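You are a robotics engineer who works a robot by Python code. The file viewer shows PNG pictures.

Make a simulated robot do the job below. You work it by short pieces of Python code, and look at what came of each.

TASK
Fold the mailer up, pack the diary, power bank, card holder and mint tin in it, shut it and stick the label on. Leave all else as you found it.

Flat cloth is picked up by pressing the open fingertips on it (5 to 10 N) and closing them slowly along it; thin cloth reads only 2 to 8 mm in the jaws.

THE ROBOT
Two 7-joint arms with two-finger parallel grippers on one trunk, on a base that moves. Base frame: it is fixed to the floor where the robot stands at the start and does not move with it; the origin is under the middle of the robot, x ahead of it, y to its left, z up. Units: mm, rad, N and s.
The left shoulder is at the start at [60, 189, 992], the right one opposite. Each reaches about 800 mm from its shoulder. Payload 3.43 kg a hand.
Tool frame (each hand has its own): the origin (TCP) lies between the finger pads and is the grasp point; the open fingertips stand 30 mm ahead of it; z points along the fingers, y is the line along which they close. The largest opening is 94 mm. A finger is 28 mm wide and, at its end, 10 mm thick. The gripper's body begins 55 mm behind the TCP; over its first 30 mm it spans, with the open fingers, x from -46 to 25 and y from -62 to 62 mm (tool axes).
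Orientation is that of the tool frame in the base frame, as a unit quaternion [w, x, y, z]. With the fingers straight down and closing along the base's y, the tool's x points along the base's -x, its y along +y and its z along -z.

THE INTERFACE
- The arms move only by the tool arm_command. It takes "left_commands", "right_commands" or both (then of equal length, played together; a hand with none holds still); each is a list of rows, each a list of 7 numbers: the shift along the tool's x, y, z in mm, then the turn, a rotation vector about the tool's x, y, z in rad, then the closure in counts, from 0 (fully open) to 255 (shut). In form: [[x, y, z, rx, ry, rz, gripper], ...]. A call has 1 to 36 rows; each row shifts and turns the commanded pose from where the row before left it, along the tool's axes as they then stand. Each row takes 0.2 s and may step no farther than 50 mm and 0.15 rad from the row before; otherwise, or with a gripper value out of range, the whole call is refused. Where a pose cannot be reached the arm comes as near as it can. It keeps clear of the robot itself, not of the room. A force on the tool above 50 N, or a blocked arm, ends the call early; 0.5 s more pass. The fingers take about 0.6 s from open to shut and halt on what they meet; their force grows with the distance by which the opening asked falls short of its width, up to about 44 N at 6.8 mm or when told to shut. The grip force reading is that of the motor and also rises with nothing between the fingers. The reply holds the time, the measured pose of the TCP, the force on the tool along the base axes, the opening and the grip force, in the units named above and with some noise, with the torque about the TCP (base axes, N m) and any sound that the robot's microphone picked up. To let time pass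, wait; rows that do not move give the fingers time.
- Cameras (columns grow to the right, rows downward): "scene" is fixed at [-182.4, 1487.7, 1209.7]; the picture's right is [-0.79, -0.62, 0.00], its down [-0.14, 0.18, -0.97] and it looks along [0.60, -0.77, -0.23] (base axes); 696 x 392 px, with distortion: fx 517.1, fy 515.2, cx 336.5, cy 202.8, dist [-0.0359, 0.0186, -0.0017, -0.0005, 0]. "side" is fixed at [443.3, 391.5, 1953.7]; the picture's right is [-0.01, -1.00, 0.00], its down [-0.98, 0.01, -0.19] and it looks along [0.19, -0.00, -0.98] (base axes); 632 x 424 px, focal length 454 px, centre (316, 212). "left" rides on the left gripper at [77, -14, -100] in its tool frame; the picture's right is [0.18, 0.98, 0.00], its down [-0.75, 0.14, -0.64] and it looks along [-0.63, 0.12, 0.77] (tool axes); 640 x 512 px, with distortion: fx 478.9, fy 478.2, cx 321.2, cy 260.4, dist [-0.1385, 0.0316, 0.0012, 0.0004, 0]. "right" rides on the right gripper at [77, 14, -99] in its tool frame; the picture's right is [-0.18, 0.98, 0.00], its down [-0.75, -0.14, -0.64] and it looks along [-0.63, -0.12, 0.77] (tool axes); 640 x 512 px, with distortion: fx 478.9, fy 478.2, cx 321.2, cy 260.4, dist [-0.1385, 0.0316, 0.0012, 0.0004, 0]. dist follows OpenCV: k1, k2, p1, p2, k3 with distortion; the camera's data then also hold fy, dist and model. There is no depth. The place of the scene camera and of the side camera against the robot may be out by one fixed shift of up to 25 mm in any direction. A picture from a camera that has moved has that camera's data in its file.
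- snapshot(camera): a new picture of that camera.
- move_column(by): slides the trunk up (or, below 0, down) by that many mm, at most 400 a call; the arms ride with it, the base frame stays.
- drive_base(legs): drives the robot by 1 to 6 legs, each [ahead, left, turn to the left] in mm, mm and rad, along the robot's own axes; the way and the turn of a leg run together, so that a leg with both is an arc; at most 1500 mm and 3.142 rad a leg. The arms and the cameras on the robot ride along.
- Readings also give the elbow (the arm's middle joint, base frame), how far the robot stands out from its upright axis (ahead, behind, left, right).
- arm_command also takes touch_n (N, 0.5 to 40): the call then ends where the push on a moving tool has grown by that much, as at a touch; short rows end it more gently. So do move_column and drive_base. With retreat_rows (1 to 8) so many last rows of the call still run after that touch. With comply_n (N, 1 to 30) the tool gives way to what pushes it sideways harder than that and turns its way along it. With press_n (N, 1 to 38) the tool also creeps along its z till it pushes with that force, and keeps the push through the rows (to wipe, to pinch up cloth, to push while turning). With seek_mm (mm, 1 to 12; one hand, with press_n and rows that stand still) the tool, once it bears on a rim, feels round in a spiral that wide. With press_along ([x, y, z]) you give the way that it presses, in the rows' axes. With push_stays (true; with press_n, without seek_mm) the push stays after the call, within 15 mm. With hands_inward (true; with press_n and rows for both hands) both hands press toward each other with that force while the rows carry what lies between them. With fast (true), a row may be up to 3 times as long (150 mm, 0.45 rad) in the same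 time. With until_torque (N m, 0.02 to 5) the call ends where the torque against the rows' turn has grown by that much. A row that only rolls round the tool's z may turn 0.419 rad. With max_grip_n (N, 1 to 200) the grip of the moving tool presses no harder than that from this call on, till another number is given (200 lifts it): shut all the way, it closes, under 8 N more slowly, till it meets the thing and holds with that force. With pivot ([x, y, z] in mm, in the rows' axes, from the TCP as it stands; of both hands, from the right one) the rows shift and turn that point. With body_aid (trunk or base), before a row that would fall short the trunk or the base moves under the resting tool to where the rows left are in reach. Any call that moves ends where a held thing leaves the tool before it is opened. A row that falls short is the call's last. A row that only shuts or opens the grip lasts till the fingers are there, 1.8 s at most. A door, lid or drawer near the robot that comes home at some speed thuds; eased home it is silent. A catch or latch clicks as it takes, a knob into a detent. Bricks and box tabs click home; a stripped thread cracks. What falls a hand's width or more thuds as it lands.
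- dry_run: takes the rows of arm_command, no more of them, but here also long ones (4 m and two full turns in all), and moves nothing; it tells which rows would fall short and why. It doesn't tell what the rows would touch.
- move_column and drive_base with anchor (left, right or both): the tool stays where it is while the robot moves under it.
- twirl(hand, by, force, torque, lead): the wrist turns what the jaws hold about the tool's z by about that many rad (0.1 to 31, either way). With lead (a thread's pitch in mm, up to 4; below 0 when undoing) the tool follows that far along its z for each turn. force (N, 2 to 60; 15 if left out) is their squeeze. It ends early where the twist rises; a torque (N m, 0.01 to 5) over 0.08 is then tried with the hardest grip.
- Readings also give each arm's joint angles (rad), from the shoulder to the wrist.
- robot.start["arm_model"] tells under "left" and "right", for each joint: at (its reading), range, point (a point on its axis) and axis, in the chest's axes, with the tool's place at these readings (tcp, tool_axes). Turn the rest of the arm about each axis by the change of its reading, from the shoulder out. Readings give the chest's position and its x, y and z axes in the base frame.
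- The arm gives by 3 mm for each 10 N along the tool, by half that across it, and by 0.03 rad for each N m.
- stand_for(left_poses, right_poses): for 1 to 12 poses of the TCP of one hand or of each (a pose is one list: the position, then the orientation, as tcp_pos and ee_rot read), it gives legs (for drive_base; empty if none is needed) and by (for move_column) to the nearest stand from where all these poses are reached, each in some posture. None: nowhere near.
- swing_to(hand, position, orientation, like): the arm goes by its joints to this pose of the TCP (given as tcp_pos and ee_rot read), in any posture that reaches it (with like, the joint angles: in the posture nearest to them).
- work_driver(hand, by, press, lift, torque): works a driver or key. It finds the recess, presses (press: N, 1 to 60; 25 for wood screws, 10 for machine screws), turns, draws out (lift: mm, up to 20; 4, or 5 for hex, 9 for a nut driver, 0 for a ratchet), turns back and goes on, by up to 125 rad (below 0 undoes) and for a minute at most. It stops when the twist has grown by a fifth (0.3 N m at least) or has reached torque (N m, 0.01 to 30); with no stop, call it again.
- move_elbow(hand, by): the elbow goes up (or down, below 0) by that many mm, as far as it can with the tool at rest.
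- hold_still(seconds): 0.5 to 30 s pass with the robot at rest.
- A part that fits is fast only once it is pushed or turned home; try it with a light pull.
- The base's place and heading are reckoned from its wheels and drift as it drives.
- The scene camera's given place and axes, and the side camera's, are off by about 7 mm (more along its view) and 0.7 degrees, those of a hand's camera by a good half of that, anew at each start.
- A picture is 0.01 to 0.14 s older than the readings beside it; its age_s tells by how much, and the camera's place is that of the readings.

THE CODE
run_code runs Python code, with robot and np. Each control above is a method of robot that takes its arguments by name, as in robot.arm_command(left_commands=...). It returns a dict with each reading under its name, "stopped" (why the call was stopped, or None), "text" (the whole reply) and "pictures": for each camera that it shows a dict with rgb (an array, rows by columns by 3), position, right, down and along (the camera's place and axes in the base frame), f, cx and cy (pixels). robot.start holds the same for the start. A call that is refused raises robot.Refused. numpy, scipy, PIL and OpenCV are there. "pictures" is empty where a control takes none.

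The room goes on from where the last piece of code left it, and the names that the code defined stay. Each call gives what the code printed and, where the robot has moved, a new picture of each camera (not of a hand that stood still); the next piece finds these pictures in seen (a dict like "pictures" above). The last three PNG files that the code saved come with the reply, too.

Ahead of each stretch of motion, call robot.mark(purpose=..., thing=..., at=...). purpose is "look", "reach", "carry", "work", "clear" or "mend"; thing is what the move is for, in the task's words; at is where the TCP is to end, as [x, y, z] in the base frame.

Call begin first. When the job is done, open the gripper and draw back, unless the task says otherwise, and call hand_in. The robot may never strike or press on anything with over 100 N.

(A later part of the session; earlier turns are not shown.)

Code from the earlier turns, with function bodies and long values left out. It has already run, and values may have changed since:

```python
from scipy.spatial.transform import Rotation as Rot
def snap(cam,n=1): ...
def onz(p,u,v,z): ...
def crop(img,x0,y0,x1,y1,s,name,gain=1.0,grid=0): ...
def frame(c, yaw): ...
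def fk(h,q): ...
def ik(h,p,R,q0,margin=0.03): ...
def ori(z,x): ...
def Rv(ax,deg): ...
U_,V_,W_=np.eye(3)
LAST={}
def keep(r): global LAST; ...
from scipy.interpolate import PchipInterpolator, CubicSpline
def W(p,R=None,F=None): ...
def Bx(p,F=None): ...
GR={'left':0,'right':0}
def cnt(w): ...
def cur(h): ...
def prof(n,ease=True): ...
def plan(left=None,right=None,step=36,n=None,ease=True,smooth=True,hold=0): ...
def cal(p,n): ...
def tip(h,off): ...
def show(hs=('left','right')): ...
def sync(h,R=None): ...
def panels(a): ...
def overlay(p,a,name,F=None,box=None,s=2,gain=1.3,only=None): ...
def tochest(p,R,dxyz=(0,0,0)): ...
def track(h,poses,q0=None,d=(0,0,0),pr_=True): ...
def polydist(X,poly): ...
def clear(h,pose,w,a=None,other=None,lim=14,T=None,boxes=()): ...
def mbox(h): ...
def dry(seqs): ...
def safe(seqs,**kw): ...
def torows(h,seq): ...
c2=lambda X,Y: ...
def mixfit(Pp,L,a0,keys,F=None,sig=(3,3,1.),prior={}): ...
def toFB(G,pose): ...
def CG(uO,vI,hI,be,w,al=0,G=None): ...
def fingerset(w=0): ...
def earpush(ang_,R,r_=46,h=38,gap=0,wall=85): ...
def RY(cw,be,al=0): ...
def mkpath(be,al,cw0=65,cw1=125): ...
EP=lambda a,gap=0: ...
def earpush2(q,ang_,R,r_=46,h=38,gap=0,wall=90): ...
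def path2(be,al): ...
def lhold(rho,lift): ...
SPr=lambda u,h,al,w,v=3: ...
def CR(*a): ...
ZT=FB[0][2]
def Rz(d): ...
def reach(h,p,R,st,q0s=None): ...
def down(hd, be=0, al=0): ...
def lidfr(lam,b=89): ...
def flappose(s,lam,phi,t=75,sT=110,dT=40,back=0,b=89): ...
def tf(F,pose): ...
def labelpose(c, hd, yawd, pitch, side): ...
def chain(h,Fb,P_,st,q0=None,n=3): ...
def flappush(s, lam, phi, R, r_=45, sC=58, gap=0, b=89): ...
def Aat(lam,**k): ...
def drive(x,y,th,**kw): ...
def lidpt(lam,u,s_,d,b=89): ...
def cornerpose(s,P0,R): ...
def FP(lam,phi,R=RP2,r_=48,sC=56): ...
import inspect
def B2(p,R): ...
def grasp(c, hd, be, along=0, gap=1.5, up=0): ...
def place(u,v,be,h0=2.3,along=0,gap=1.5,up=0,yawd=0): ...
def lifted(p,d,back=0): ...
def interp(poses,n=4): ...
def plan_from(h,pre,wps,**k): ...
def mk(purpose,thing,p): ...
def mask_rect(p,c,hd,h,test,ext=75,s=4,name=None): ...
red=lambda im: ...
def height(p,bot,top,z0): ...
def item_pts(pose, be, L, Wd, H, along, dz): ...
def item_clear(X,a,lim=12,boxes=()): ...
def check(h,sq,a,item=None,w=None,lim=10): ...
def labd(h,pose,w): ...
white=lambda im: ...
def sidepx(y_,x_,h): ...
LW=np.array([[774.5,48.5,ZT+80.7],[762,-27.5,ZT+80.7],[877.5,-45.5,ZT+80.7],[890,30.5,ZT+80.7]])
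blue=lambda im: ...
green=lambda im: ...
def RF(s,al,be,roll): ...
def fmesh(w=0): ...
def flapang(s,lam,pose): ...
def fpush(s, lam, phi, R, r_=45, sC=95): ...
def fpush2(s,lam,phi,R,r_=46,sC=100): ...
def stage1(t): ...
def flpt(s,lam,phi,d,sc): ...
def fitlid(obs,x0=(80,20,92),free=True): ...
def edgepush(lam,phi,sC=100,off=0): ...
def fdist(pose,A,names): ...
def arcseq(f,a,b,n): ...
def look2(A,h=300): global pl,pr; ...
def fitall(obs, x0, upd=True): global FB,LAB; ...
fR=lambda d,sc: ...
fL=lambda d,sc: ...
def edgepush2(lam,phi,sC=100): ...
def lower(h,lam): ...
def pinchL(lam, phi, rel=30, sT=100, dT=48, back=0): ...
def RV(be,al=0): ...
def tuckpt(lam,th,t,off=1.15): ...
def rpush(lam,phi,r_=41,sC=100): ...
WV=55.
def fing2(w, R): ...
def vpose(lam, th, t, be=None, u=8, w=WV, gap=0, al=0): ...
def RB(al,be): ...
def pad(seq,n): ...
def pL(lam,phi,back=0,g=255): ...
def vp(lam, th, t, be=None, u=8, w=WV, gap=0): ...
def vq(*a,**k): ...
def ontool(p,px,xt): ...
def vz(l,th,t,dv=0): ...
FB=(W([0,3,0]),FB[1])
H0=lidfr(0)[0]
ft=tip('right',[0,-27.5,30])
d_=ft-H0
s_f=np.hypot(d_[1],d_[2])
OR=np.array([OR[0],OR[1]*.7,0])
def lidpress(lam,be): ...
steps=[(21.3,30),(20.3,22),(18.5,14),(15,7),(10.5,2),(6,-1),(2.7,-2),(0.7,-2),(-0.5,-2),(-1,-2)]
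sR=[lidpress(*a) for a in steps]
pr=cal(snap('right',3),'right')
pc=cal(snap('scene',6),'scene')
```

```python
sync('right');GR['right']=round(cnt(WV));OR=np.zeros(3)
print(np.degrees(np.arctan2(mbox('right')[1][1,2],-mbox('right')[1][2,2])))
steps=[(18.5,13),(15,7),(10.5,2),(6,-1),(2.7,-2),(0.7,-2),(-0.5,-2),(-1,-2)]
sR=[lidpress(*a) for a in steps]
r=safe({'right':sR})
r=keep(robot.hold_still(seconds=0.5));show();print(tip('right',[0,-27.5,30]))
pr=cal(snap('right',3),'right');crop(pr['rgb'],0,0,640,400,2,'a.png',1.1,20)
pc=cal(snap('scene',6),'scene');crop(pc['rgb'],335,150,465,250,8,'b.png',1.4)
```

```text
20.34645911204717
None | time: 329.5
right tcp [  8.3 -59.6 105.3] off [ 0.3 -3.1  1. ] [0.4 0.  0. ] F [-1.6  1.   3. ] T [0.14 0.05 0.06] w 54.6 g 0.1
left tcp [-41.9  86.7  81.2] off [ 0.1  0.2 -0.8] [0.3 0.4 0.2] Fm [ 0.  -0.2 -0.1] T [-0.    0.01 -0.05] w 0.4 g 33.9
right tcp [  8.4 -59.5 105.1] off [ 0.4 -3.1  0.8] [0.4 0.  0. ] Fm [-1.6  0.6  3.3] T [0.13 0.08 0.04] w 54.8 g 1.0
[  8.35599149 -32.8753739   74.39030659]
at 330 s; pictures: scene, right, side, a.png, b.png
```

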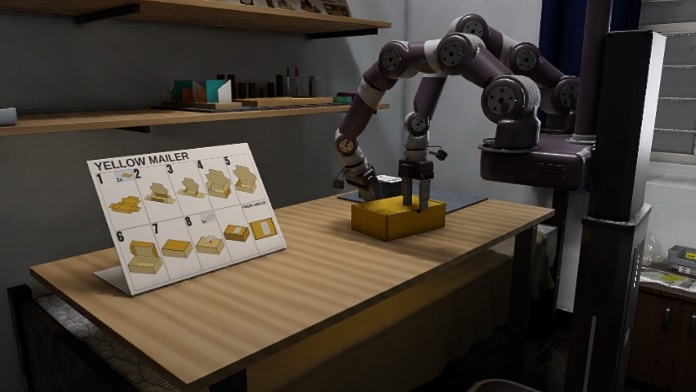

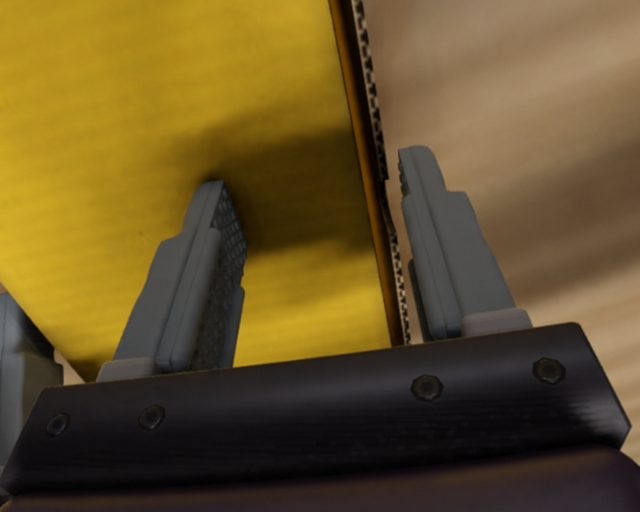

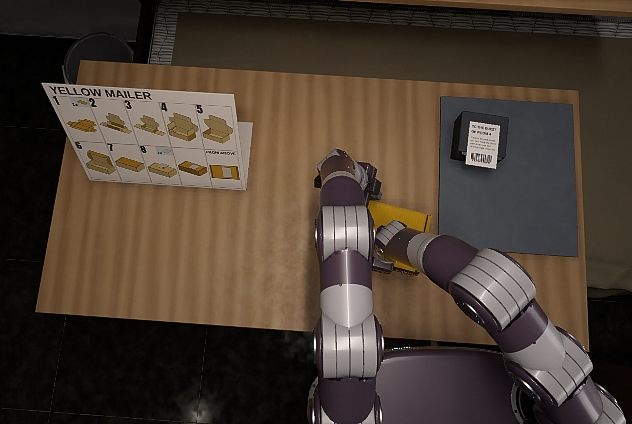

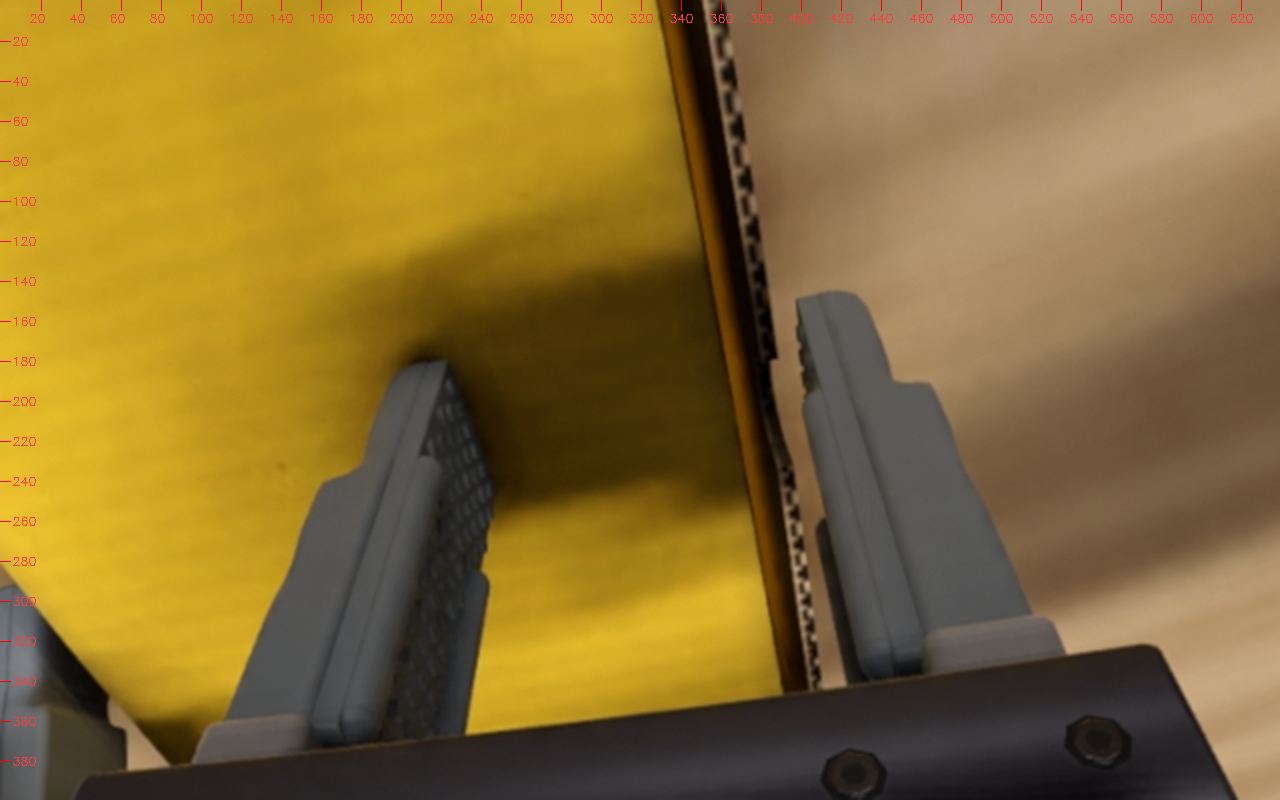

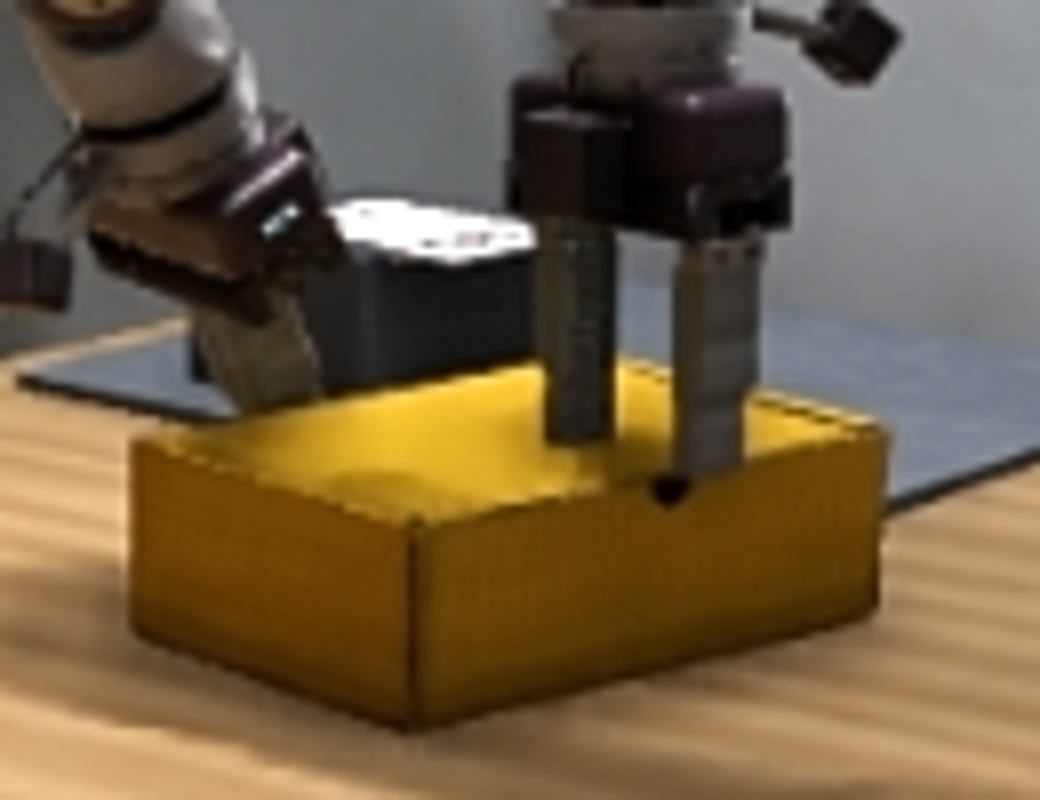

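```python
for nm,pts in[('lid front',[(657,5),(720,330),(783,685)]),('crease outer',[(680,5),(742,330),(803,685)]),('wall inner',[(703,5),(757,330),(806,685)]),('wall outer',[(723,5),(775,330),(822,685)])]:
    print(nm,[Bx(onz(pr,*c2(*q),ZT+74.8)).round(1)[:2].tolist() for q in pts])
print('box',W([0,0,0]).round(1),np.degrees(np.arctan2(FB[1][1,1],FB[1][0,1])).round(1))
FL=frame([768.1,11.0,ZT+80.7],np.radians(-8.9))
def lgrip(psi,side,depth=16.5):
    # pose in the label's own frame (origin: middle of its near edge): level hand yawed by psi, deepest tip corner at depth
    R=Rz(psi)@ori(V_,side*U_);tipc=np.array([min(24,psi*.4),depth-14*np.sin(np.radians(psi)),0]);return tipc-30*R[:,2],R
def onlabel(g,F=None): F=F or FL;return B2(F[0]+F[1]@g[0],F[1]@g[1])
def onlid(g,pitch=8,u=18,vfar=60,lift=0):
    # label's far edge on the lid at vfar, near end raised by pitch
    Rp=Rv(-U_,pitch);return np.array([u,vfar,75.5+lift])+Rp@(g[0]-V_*117),Rp@g[1]
for psi in(0,20,35,50,70,90):
  for side in(1,-1):
    g=lgrip(psi,side);a=onlabel(g);b=onlid(g)
    st=mbox('right');P_=[(st[0]+W_*50,st[1]),(a[0]-a[1][:,2]*60+W_*20,a[1]),a,(a[0]+W_*30,a[1]),(b[0]+W_*30,b[1]),b,(b[0]-b[1][:,2]*50,b[1])]
    o=track('right',interp([st]+P_,3),pr_=False)
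    r=robot.dry_run(right_commands=torows('right',[p+(255,) for p in P_]))
    print(psi,side,[round(max(e for q,e in o[i:i+3])) for i in range(0,len(o),3)],o[8][0].round(1),o[17][0].round(1),r['text'][:260].replace('\n',' '))
```

```text
lid front [[68.6, -73.9], [19.1, -75.1], [-68.5, -76.8]]
crease outer [[68.0, -76.8], [18.4, -78.5], [-69.5, -81.1]]
wall inner [[67.5, -79.8], [17.9, -80.9], [-69.7, -81.8]]
wall outer [[67.0, -82.4], [17.4, -83.7], [-70.5, -85.2]]
box [606.8 262.3 780.5] -15.2
0 1 [0, 86, 78, 58, 93, 94, 100] [-0.2  0.9  1.6  0.1 -2.7  0.9  1.4] [-1.2  0.3  1.6  0.9 -1.6  0.9  1.2] right hand would fall short: row 2, 3, 4, 5, 6, 7 (row 2: joint 3, 6 at its end (1 is at the shoulder); short by 87.0 mm and 0.471 rad; the last pose is in reach with the trunk moved by -500.0 mm; with body_aid the robot looks for a place from which the rows a
0 -1 [0, 0, 0, 0, 0, 0, 0] [-0.2  1.4  0.2  1.6  0.3 -1.7  1.6] [-1.3  1.3  0.2  1.7  1.6 -1.4  1.6] right hand would fall short: row 2, 3, 4, 5, 6, 7 (row 2: joint 3, 6 at its end (1 is at the shoulder); short by 136.0 mm and 1.431 rad; the last pose is in reach with the trunk moved by -500.0 mm; with body_aid the robot looks for a place from which the rows 
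20 1 [0, 0, 0, 0, 0, 0, 0] [ 0.1  1.4  0.2  1.7 -0.3 -1.8 -1.6] [-1.3  1.3  0.3  1.9  1.2 -1.6 -1.2] right hand would fall short: row 2, 3, 4, 5, 6, 7 (row 2: joint 3, 5, 6 at its end (1 is at the shoulder); short by 113.0 mm and 0.576 rad; the last pose is in reach with the trunk moved by -200.0 mm; with body_aid the robot looks for a place from which the ro
20 -1 [0, 0, 0, 0, 0, 0, 0] [ 0.1  1.5  0.1  1.8 -0.3 -1.8  1.5] [-1.3  1.3  0.3  1.9  1.2 -1.6  2. ] right hand would fall short: row 2, 3, 4, 5, 6, 7 (row 2: joint 3, 6 at its end (1 is at the shoulder); short by 141.0 mm and 1.239 rad; the last pose is in reach with the trunk moved by -200.0 mm; with body_aid the robot looks for a place from which the rows 
35 1 [0, 0, 0, 0, 0, 0, 0] [ 0.3  1.4  0.2  1.5 -0.8 -1.6 -1.6] [-1.2  1.   0.9  1.6  0.8 -1.8 -1.2] right hand would fall short: row 2, 3, 4, 5, 6, 7 (row 2: joint 3, 5 at its end (1 is at the shoulder); short by 184.0 mm and 0.908 rad; the last pose is in reach with the trunk moved by 100.0 mm; with body_aid the robot looks for a place from which the rows a
35 -1 [0, 88, 81, 64, 127, 133, 146] [ 0.2  0.9  1.6  0.1  2.3  0.9 -1.2] [-0.5  0.   1.6  1.4  2.8  0.9 -1.3] right hand would fall short: row 2, 3, 4, 5, 6, 7 (row 2: joint 6 at its end (1 is at the shoulder); short by 160.0 mm and 1.204 rad; the last pose is in reach with the trunk moved by -250.0 mm; with body_aid the robot looks for a place from which the rows are
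50 1 [0, 0, 0, 0, 0, 0, 0] [ 0.4  1.5  0.2  1.4 -1.1 -1.5 -1.5] [-0.8  1.   1.1  1.6  0.3 -2.  -1.3] right hand would fall short: row 2, 3, 4, 5, 6, 7 (row 2: joint 2, 3 at its end (1 is at the shoulder); short by 250.0 mm and 1.204 rad; the last pose is in reach with the trunk moved by -250.0 mm; with body_aid the robot looks for a place from which the rows 
50 -1 [0, 96, 90, 77, 105, 112, 126] [ 0.3  0.8  1.6  0.1  2.   0.9 -1. ] [-0.5  0.   1.6  1.4  2.8  0.9 -1.4] right hand would fall short: row 2, 3, 4, 5, 6, 7 (row 2: joint 6 at its end (1 is at the shoulder); short by 170.0 mm and 1.117 rad; another posture of the arm reaches the last pose; with body_aid the robot looks for a place from which the rows are in reach)
70 1 [0, 0, 0, 0, 0, 0, 0] [ 0.5  1.7 -0.   1.1 -1.6 -1.6 -1.2] [-0.3  1.2  0.8  1.7 -0.7 -2.  -1.8] every row is in reach
70 -1 [0, 129, 126, 121, 104, 110, 122] [ 0.4  1.5 -0.4  1.8  1.7  0.9 -1.3] [-0.4  0.1  1.6  1.3  2.5  0.9 -1.3] right hand would fall short: row 2, 3, 4, 5, 6, 7 (row 2: joint 6 at its end (1 is at the shoulder); short by 198.0 mm and 1.082 rad; another posture of the arm reaches the last pose; with body_aid the robot looks for a place from which the rows are in reach)
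90 1 [0, 18, 15, 8, 0, 0, 0] [ 0.5  2.1 -0.2  0.3 -1.8 -1.8 -0.7] [-0.1  1.3  0.6  1.7 -1.3 -1.7 -1.8] right hand would fall short: row 2, 3, 4, 5, 6, 7 (row 2: joint 3, 7 at its end (1 is at the shoulder); short by 275.0 mm and 1.414 rad; another posture of the arm reaches the last pose; with body_aid the robot looks for a place from which the rows are in reac
90 -1 [0, 156, 152, 146, 131, 115, 123] [ 0.4  1.4 -0.2  1.6  1.4  0.9 -1.2] [-0.3  0.2  1.6  1.1  2.   0.9 -1.2] right hand would fall short: row 2, 3, 4, 5, 6, 7 (row 2: joint 6 at its end (1 is at the shoulder); short by 235.0 mm and 1.117 rad; another posture of the arm reaches the last pose; with body_aid the robot looks for a place from which the rows are in reach)
at 330 s; pictures: scene, side
```

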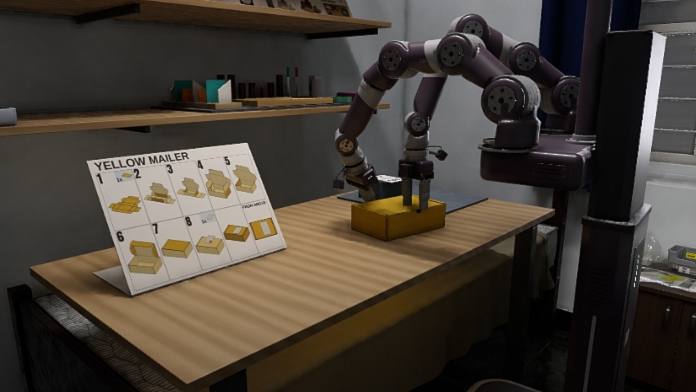

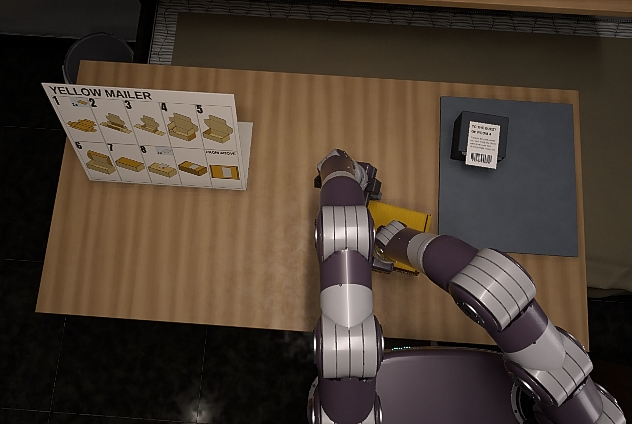

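```python
def wq(p):
    P_,R=W(p[0],p[1]);x,y,z,w=Rot.from_matrix(R).as_quat();return [float(a) for a in np.r_[P_,w,x,y,z]]
def lgrip(psi,side,depth=16.5,off=0):
    R=Rz(psi)@ori(V_,side*U_);tipc=np.array([off,depth-14*np.sin(np.radians(psi)),0]);return tipc-30*R[:,2],R
Lp=[(np.array([5,v,104.]),RB(20,4)) for v in(45,-45)]
for psi in(0,15,30,45):
  for side in(1,-1):
    g=lgrip(psi,side);a=onlabel(g);b=onlid(g,vfar=54)
    Rp=[(a[0]-a[1][:,2]*50,a[1]),a,(b[0]+W_*30,b[1]),b,(b[0]-b[1][:,2]*40,b[1])]
    r=robot.stand_for(left_poses=[wq(p) for p in Lp],right_poses=[wq(p) for p in Rp])
    print(psi,side,{k:v for k,v in (r or {}).items() if k in('legs','by')}, (r or {}).get('text','')[:200])
```

```text
0 1 {'legs': [[-75.0, 75.0, 0.0], [0.0, 0.0, -0.262]], 'by': -200.0} legs: [[-75.0, 75.0, 0.0], [0.0, 0.0, -0.262]]
by: -200.0
0 -1 {'legs': [[-75.0, 75.0, 0.0], [0.0, 0.0, -0.262]], 'by': -200.0} legs: [[-75.0, 75.0, 0.0], [0.0, 0.0, -0.262]]
by: -200.0
15 1 {'legs': [[-75.0, 75.0, 0.0], [0.0, 0.0, -0.262]], 'by': -200.0} legs: [[-75.0, 75.0, 0.0], [0.0, 0.0, -0.262]]
by: -200.0
15 -1 {'legs': [[-75.0, 75.0, 0.0], [0.0, 0.0, -0.262]], 'by': -200.0} legs: [[-75.0, 75.0, 0.0], [0.0, 0.0, -0.262]]
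by: -200.0
30 1 {'legs': [[-75.0, 0.0, 0.0], [0.0, 0.0, -0.262]], 'by': -200.0} legs: [[-75.0, 0.0, 0.0], [0.0, 0.0, -0.262]]
by: -200.0
30 -1 {'legs': [[-75.0, 0.0, 0.0], [0.0, 0.0, -0.262]], 'by': -200.0} legs: [[-75.0, 0.0, 0.0], [0.0, 0.0, -0.262]]
by: -200.0
45 1 {'legs': [[-75.0, 0.0, 0.0], [0.0, 0.0, -0.262]], 'by': -200.0} legs: [[-75.0, 0.0, 0.0], [0.0, 0.0, -0.262]]
by: -200.0
45 -1 {'legs': [[-75.0, 0.0, 0.0], [0.0, 0.0, -0.262]], 'by': -200.0} legs: [[-75.0, 0.0, 0.0], [0.0, 0.0, -0.262]]
by: -200.0
at 330 s; pictures: scene, side
```

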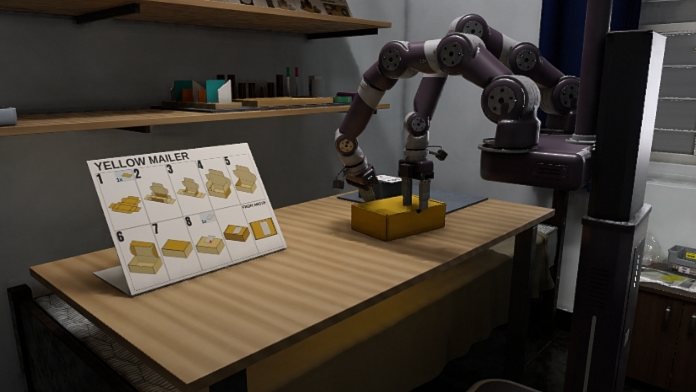

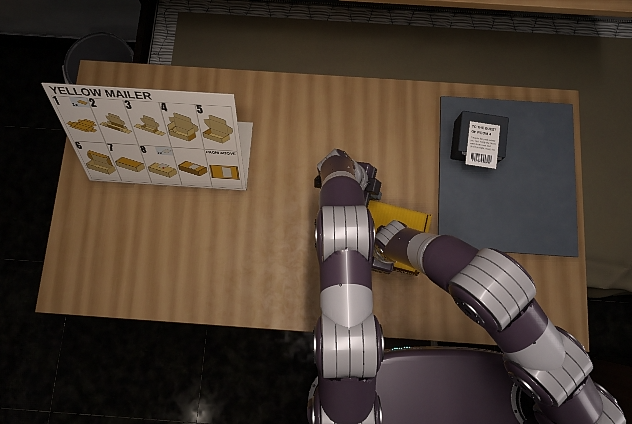

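```python
def shifted(p,d): return (p[0]-FB[1].T@np.array(d,float),p[1])
import time;t0=time.time()
for psi in(15,35):
  g=lgrip(psi,1);a=onlabel(g);b=onlid(g,vfar=54)
  Rp=[(a[0]-a[1][:,2]*50,a[1]),a,(b[0]+W_*30,b[1]),b,(b[0]-b[1][:,2]*35,b[1])]
  for d in[(-100,0,0),(-150,0,0),(-190,0,0),(-100,0,-100),(-150,0,-100),(-150,60,-100),(-130,60,0)]:
    r=robot.stand_for(left_poses=[wq(shifted(p,d)) for p in Lp],right_poses=[wq(shifted(p,d)) for p in Rp])
    o=[ik('right',*tochest(*shifted(p,d)),np.array(q0)) for p,q0 in((a,[.1,1.4,.2,1.5,-.3,-1.5,-1.6]),(b,[-1,1.3,.3,1.5,1,-1.4,-1.2]))]
    print(psi,d,r and (r['legs'],r['by']),[(q.round(1).tolist(),round(e)) for q,e in o])
print(time.time()-t0)
```

```text
15 (-100, 0, 0) ([], 0.0) [([0.0, 1.5, 0.1, 1.3, -0.1, -1.4, -1.5], 0), ([-1.0, 1.3, 0.3, 1.6, 1.0, -1.5, -1.4], 0)]
15 (-150, 0, 0) ([], -100.0) [([0.0, 1.6, 0.0, 1.1, -0.1, -1.2, -1.5], 0), ([-0.9, 1.3, 0.3, 1.6, 0.9, -1.4, -1.5], 0)]
15 (-190, 0, 0) ([[75.0, 0.0, 0.0]], -100.0) [([0.0, 1.8, -0.1, 0.9, -0.1, -1.0, -1.5], 0), ([-0.8, 1.3, 0.3, 1.5, 0.8, -1.4, -1.6], 0)]
15 (-100, 0, -100) ([[0.0, 75.0, 0.0], [0.0, 0.0, -0.262]], -100.0) [([0.0, 1.2, 0.2, 1.6, -0.1, -1.4, -1.5], 0), ([-1.0, 0.9, 0.3, 1.9, 1.0, -1.5, -1.5], 0)]
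15 (-150, 0, -100) ([[75.0, 0.0, 0.0]], -100.0) [([0.0, 1.3, 0.1, 1.4, -0.1, -1.2, -1.5], 0), ([-0.9, 1.0, 0.3, 1.8, 0.9, -1.4, -1.6], 0)]
15 (-150, 60, -100) ([[75.0, 0.0, 0.0]], -100.0) [([0.2, 1.3, 0.1, 1.4, -0.3, -1.2, -1.5], 0), ([-0.8, 0.9, 0.4, 2.0, 0.8, -1.5, -1.5], 0)]
15 (-130, 60, 0) ([[0.0, 0.0, -0.262]], -100.0) [([0.2, 1.6, 0.1, 1.2, -0.3, -1.3, -1.5], 0), ([-0.8, 1.2, 0.4, 1.7, 0.8, -1.6, -1.4], 0)]
35 (-100, 0, 0) ([[0.0, 0.0, -0.262]], -100.0) [([0.2, 1.6, 0.1, 1.2, -0.7, -1.4, -1.4], 0), ([-0.8, 1.2, 0.5, 1.8, 0.5, -1.7, -1.4], 0)]
35 (-150, 0, 0) ([], -100.0) [([0.2, 1.7, -0.0, 1.0, -0.7, -1.2, -1.3], 0), ([-0.7, 1.2, 0.4, 1.7, 0.3, -1.6, -1.4], 0)]
35 (-190, 0, 0) ([[75.0, 0.0, 0.0]], -100.0) [([0.2, 2.0, -0.2, 0.6, -0.8, -1.0, -1.0], 0), ([-0.6, 1.3, 0.4, 1.6, 0.3, -1.5, -1.5], 0)]
35 (-100, 0, -100) ([[0.0, 0.0, -0.262]], 0.0) [([0.2, 1.3, 0.1, 1.5, -0.7, -1.4, -1.4], 0), ([-0.8, 0.9, 0.4, 2.1, 0.5, -1.7, -1.4], 0)]
35 (-150, 0, -100) ([[75.0, 0.0, 0.0]], -100.0) [([0.2, 1.4, 0.0, 1.3, -0.7, -1.2, -1.3], 0), ([-0.7, 0.9, 0.4, 2.0, 0.3, -1.6, -1.5], 0)]
35 (-150, 60, -100) ([[0.0, -75.0, 0.0]], 0.0) [([0.3, 1.4, -0.0, 1.2, -0.8, -1.2, -1.2], 0), ([-0.5, 0.9, 0.4, 2.0, 0.2, -1.7, -1.5], 0)]
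35 (-130, 60, 0) ([[0.0, 0.0, -0.262]], -100.0) [([0.3, 1.7, -0.0, 1.0, -0.8, -1.2, -1.2], 0), ([-0.6, 1.2, 0.5, 1.8, 0.2, -1.8, -1.4], 0)]
10.740264654159546
at 330 s; pictures: scene, side
```

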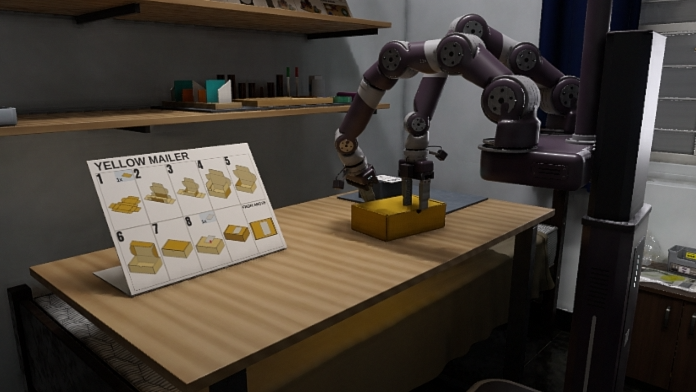

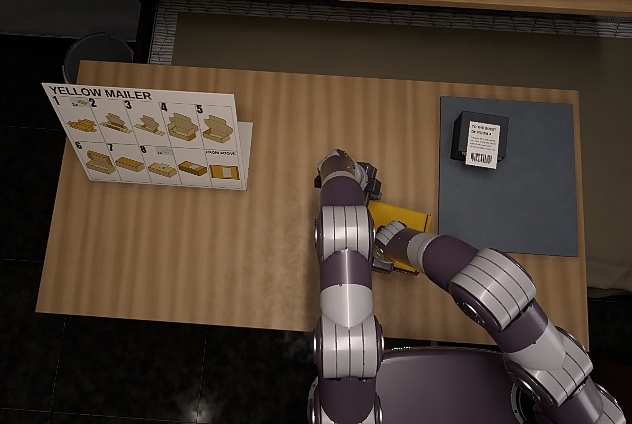

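```python
FB=(W([0,-5.5,0]),FB[1]);LAB=np.array([Bx(x) for x in LW])
pR,RR_=cur('right');pLf,RL_=cur('left')
back=FB[1].T@np.array([-100,0,0.])
hovL=np.array([-22,48,150.]);upR=np.array([45,-20,195.])
sq=plan(right=[(pR+W_*35,RR_,cnt(55)),(upR,RV(8),cnt(30))],left=[(pLf+[0,8,25],RL_,255),(hovL-back,RB(26,6),255)],step=36)
A7=Aat(0,flR=90,flL=90,tuck=90)
for a,b in zip(sq['left'],sq['right']): print(a[0].round(0),b[0].round(0),clear('left',a,0,A7,other=('right',b[:2],55),lim=10))
mk('clear','mailer',upR);r=safe(sq)
pc=cal(snap('scene',8),'scene');overlay(pc,A7,'b.png',box=(335,170,465,250),s=8,only=['lid','f','oL'])
look2(A7,340)
```

```text
[-42.  95.  93.] [  8. -51. 119.] ['f-/b 8', 'f-/lid 8']
[-42. 103. 113.] [  8. -51. 144.] []
[-44. 116. 129.] [ 17. -44. 167.] []
[-46. 134. 144.] [ 34. -29. 186.] []
[-48. 145. 150.] [ 45. -20. 195.] []
None | time: 332.1
left tcp [-48.7 144.8 150.9] off [-0.5  0.3  0.9] [0.3 0.4 0.2] F [-0.3 -0.1  0.6] T [-0.01 -0.    0.01] w 0.4 g 34.0
right tcp [ 43.3 -23.  194.6] off [-1.7 -3.  -0.4] [-0.1  0.1  0.1] F [0.6 0.4 1. ] T [-0.01 -0.02 -0.02] w 30.6 g 0.0
at 332 s; pictures: scene, right, left, side, b.png, a.png
```

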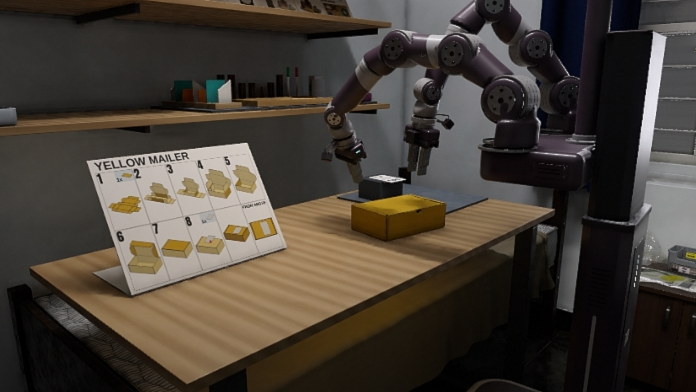

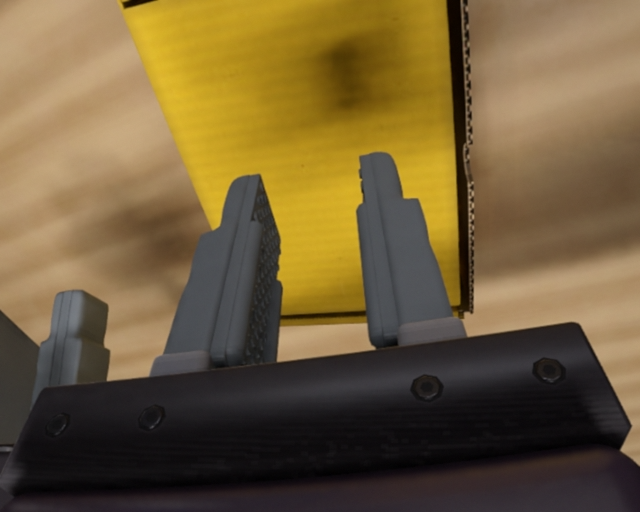

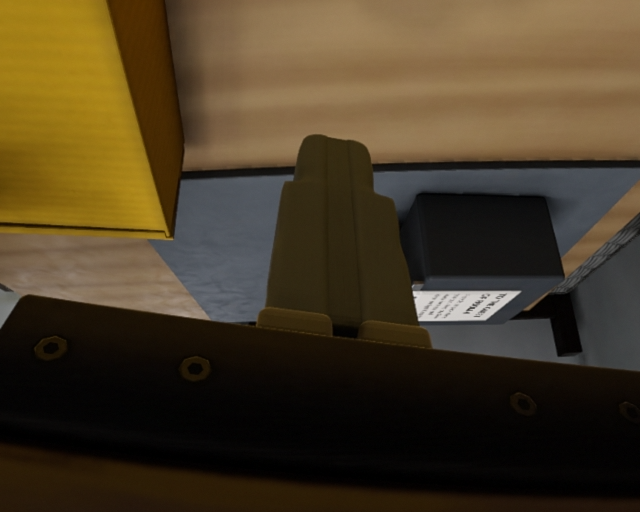

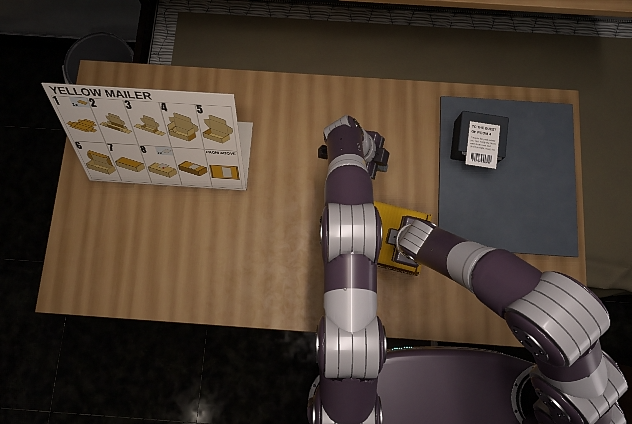

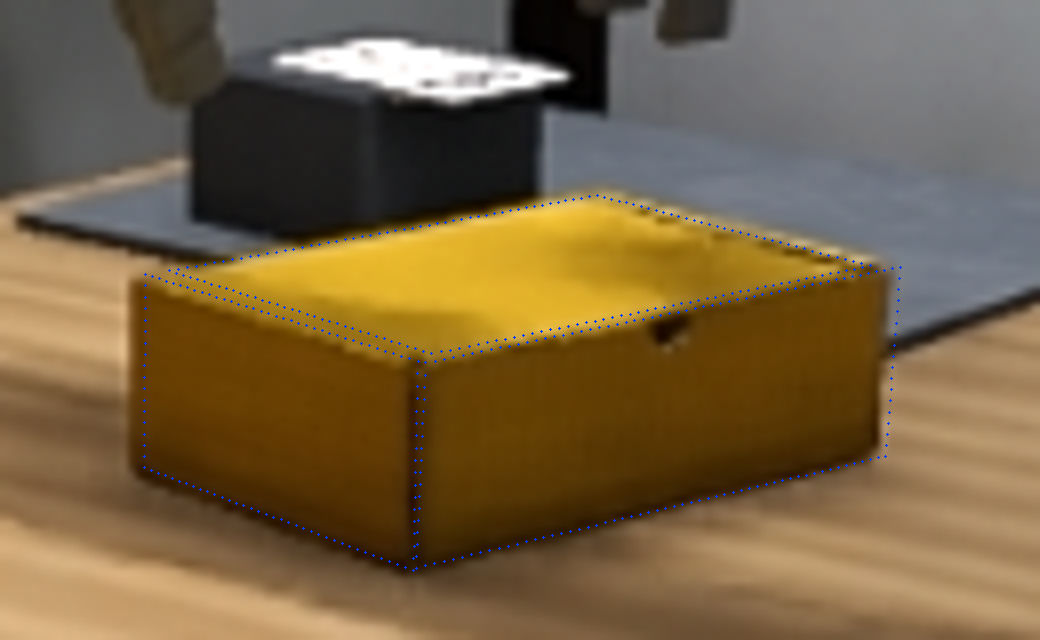

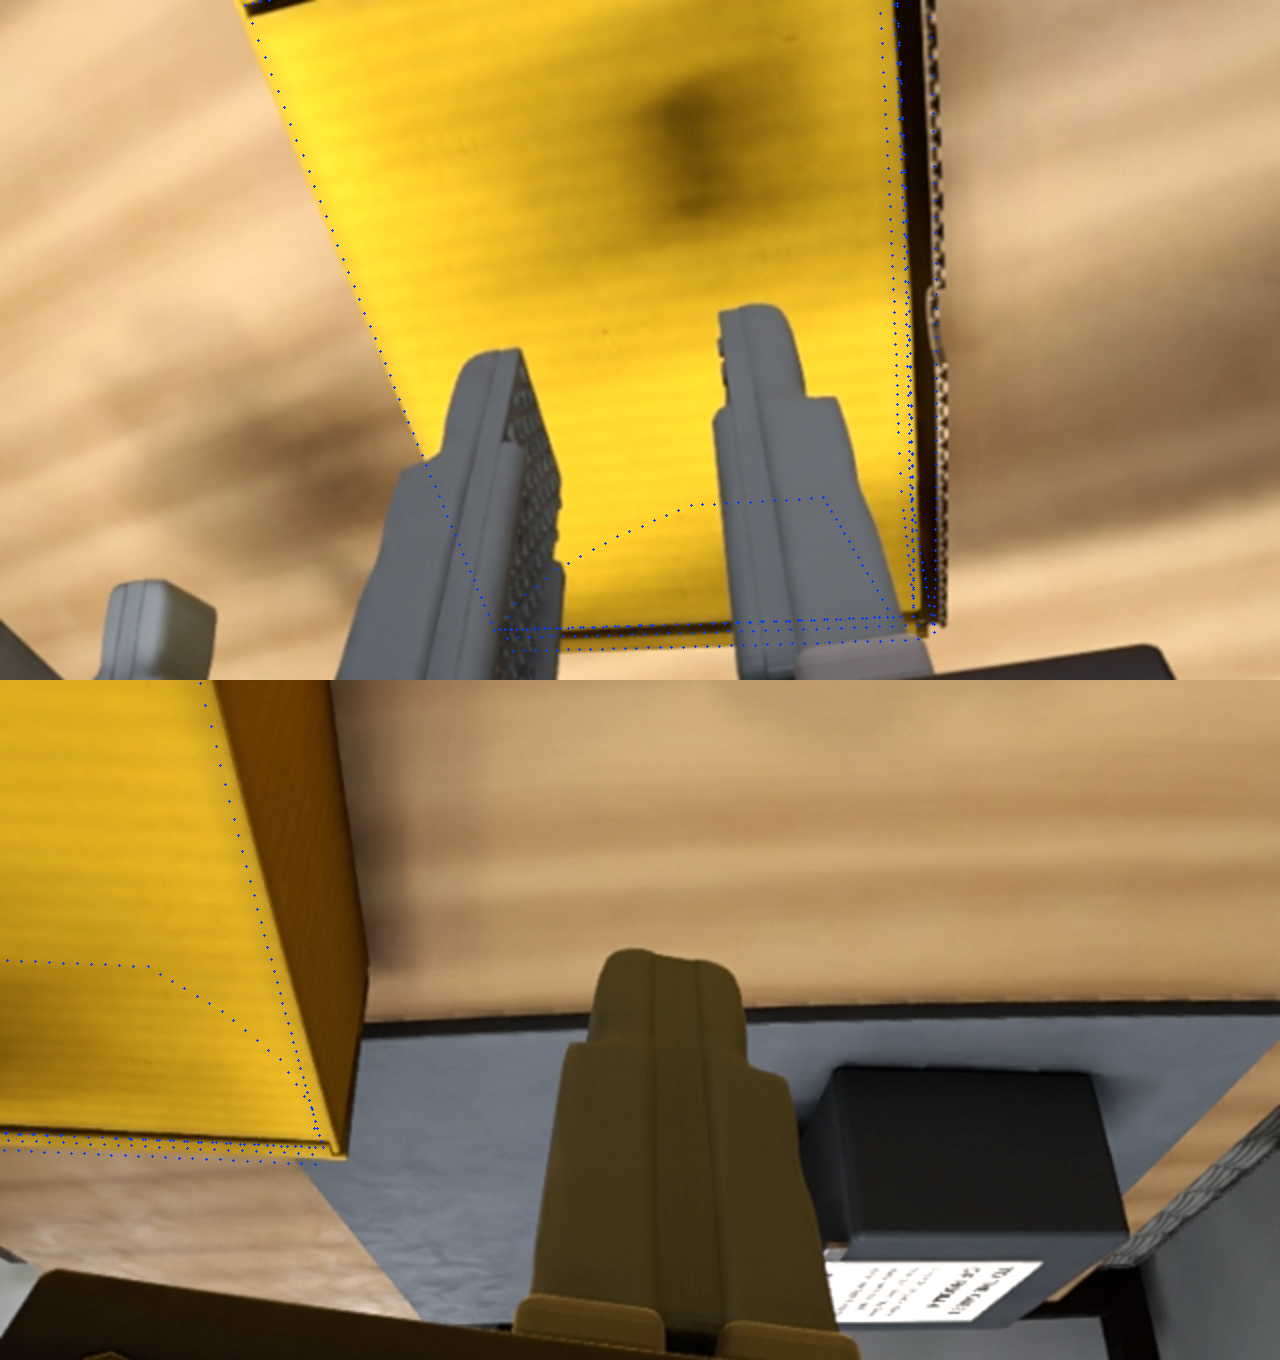

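```python
FB=(W([0,2.5,0]),FB[1]);LAB=np.array([Bx(x) for x in LW])
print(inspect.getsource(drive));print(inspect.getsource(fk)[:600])
g15=lgrip(15,1);gL=onlabel(g15);preLb=(gL[0]-gL[1][:,2]*62,gL[1])
d=FB[1].T@np.array([-100,0,0.])
q0=np.array(LAST['right_joint angles']);q1,e=ik('right',*tochest(*preLb,d),np.array([0,1.3,.2,1.5,-.1,-1.5,-1.5]));print(q0,q1.round(2),e,preLb[0])
Cx=np.array(LAST['chest axes']).T;c0=np.array(LAST['chest position'])+[-100,0,0]
for t in np.linspace(0,1,11):
    a,B,P_,A=fk('right',q0+(q1-q0)*t);ps_=B2(c0+Cx@a,Cx@B)
    print(ps_[0].round(0),clear('right',ps_,24,A7,lim=30),labd('right',ps_,24))
```

```text
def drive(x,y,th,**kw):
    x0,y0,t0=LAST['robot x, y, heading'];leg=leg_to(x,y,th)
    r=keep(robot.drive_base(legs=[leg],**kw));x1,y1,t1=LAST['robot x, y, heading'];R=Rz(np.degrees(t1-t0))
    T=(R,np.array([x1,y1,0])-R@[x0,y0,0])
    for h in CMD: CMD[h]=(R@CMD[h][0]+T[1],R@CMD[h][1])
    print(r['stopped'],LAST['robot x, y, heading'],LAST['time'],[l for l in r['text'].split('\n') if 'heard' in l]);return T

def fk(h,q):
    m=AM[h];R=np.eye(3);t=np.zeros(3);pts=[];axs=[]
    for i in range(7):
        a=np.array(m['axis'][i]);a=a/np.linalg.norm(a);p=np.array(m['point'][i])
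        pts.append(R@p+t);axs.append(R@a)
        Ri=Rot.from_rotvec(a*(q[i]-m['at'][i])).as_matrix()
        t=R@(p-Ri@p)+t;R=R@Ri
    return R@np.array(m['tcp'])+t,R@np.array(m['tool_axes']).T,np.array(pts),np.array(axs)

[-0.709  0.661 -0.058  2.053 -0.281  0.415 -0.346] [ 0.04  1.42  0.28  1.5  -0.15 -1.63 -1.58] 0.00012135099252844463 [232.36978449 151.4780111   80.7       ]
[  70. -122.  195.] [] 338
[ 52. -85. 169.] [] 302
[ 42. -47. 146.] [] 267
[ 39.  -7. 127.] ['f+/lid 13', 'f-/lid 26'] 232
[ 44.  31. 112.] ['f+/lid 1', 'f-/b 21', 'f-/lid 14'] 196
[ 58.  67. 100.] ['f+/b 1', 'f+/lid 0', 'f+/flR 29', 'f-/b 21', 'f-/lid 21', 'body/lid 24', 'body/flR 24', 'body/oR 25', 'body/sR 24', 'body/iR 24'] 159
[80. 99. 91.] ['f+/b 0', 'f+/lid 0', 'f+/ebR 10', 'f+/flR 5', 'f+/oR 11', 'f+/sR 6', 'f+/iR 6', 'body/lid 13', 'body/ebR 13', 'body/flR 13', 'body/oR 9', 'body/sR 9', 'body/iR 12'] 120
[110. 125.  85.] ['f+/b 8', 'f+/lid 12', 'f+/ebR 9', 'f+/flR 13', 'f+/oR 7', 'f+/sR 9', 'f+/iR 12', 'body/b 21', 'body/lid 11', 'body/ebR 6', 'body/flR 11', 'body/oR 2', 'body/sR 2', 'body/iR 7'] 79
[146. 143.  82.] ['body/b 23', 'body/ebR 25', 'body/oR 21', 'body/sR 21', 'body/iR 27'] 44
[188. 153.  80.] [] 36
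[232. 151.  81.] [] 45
at 332 s; pictures: none, as the robot has not moved
```

```python
from scipy.interpolate import CubicSpline
def jpath(h,qs,c0,Cx,step=40):
    ts=np.linspace(0,1,len(qs));f=PchipInterpolator(ts,np.array(qs));T=np.linspace(0,1,200);PP=[]
    for t in T:
        a,B,_,_=fk(h,f(t));PP.append(B2(c0+Cx@a,Cx@B))
    ds=[max(np.linalg.norm(b[0]-a[0]),320*Rot.from_matrix(b[1]@a[1].T).magnitude()) for a,b in zip(PP[:-1],PP[1:])];s=np.r_[0,np.cumsum(ds)]
    n=int(np.ceil(s[-1]/step))
    while np.diff(np.r_[0,prof(n)]).max()*s[-1]>step: n+=1
    out=[]
    for u in prof(n):
        a,B,_,_=fk(h,f(np.interp(u*s[-1],s,T)));out.append(B2(c0+Cx@a,Cx@B))
    return out
def fixends(path,start_fk,start,end):
    n=len(path);e0=start[0]-start_fk[0];e1=end[0]-path[-1][0];r0=Rot.from_matrix(start[1]@start_fk[1].T).as_rotvec();r1=Rot.from_matrix(end[1]@path[-1][1].T).as_rotvec()
    return [(p+e0*(1-t)+e1*t,Rot.from_rotvec(r0*(1-t)+r1*t).as_matrix()@R) for (p,R),t in zip(path,np.linspace(0,1,n+1)[1:])]
qm=(q0+q1)/2;qm[0]=-0.12;qm[1]=0.82;qm[3]=1.95
pa=jpath('right',[q0,qm,q1],c0,Cx,42);a,B,_,_=fk('right',q0);sfk=B2(c0+Cx@a,Cx@B)
cs=cur('right');pa=fixends(pa,sfk,(cs[0]+d,cs[1]),preLb)
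for p in pa: print(p[0].round(0),p[1][:,2].round(2),clear('right',p,24,A7,lim=30,other=('left',(hovL,RB(26,6)),0)),labd('right',p,24))
print(dry({'right':[(p-d,R,cnt(22)) for p,R in pa]}))
```

```text
[  73. -106.  193.] [-0.03  0.15 -0.99] [] 322
[ 78. -81. 190.] [-0.09  0.18 -0.98] [] 296
[ 88. -43. 186.] [-0.17  0.24 -0.96] [] 256
[101.  -6. 182.] [-0.24  0.31 -0.92] [] 217
[117.  30. 179.] [-0.29  0.39 -0.87] [] 180
[135.  65. 176.] [-0.34  0.48 -0.81] [] 145
[151.  94. 175.] [-0.37  0.57 -0.73] [] 120
[162. 115. 174.] [-0.39  0.65 -0.65] [] 107
[171. 133. 173.] [-0.41  0.72 -0.56] [] 94
[181. 149. 166.] [-0.41  0.78 -0.47] [] 76
[193. 162. 155.] [-0.41  0.83 -0.38] [] 58
[204. 170. 141.] [-0.4   0.87 -0.28] [] 42
[215. 171. 123.] [-0.39  0.9  -0.19] [] 30
[225. 166. 102.] [-0.37  0.92 -0.09] [] 31
[230. 157.  88.] [-0.37  0.93 -0.03] [] 38
[232. 151.  81.] [-0.36  0.93  0.  ] [] 45
True
at 332 s; pictures: scene, side
```

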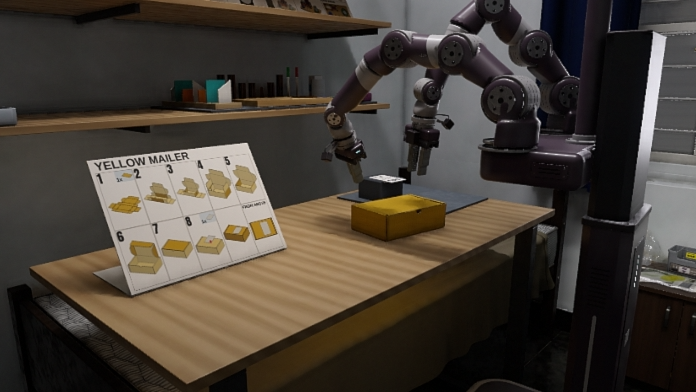

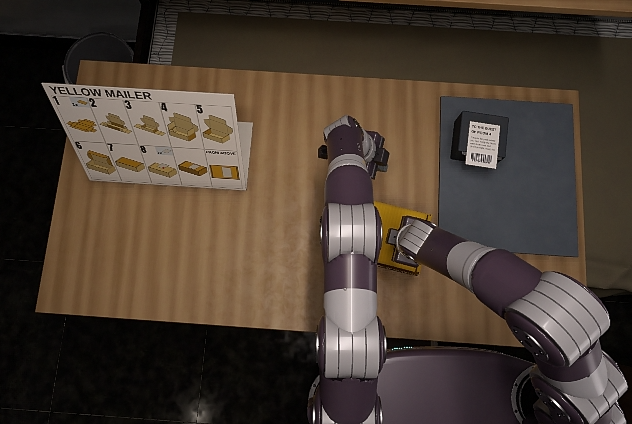

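```python
mk('reach','label',gL[0])
x0,y0,t0=LAST['robot x, y, heading'];T=drive(x0-100,y0,t0)
Cx=np.array(LAST['chest axes']).T;c0=np.array(LAST['chest position']);q0=np.array(LAST['right_joint angles'])
preLb=(gL[0]-gL[1][:,2]*50,gL[1])
q1,e=ik('right',*tochest(*preLb),q1);qm=(q0+q1)/2;qm[0]=-0.12;qm[1]=0.80;qm[3]=1.95
pa=jpath('right',[q0,qm,q1],c0,Cx,42);a,B,_,_=fk('right',q0);pa=fixends(pa,B2(c0+Cx@a,Cx@B),cur('right'),preLb)
print([labd('right',p,26) for p in pa],[clear('right',p,26,A7,lim=30) for p in pa]);assert min(labd('right',p,26) for p in pa)>17
r=safe({'right':[(p,R,cnt(26)) for p,R in pa]});print(LAST['right_joint angles']);show(['left'])
prL=cal(snap('right',4),'right');crop(prL['rgb'],0,0,640,512,2,'a.png',1.1,40)
```

```text
None [101.5, 176.8, 0.006] 333.9 []
[315, 290, 251, 213, 176, 144, 122, 111, 96, 79, 61, 43, 25, 18, 26, 34] [[], [], [], [], [], [], [], [], [], [], [], [], [], [], [], []]
None | time: 338.1
right tcp [230.1 157.7  81. ] off [ 2.1 -5.   0.3] [-0.1  0.3  0. ] F [ 0.9 -0.2  0.2] T [0.04 0.02 0.04] w 26.0 g 0.1
[0.038, 1.255, 0.637, 1.229, -0.141, -1.552, -1.564]
left tcp [-23.8  48.2 151.3] off [ 1.9 -3.7  1.3] [ 0.2  0.6 -0.1] F [-0.2  0.  -0.3] T [-0.02  0.    0.01] w 0.4 g 34.1
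at 338 s; pictures: scene, right, left, side, a.png
```

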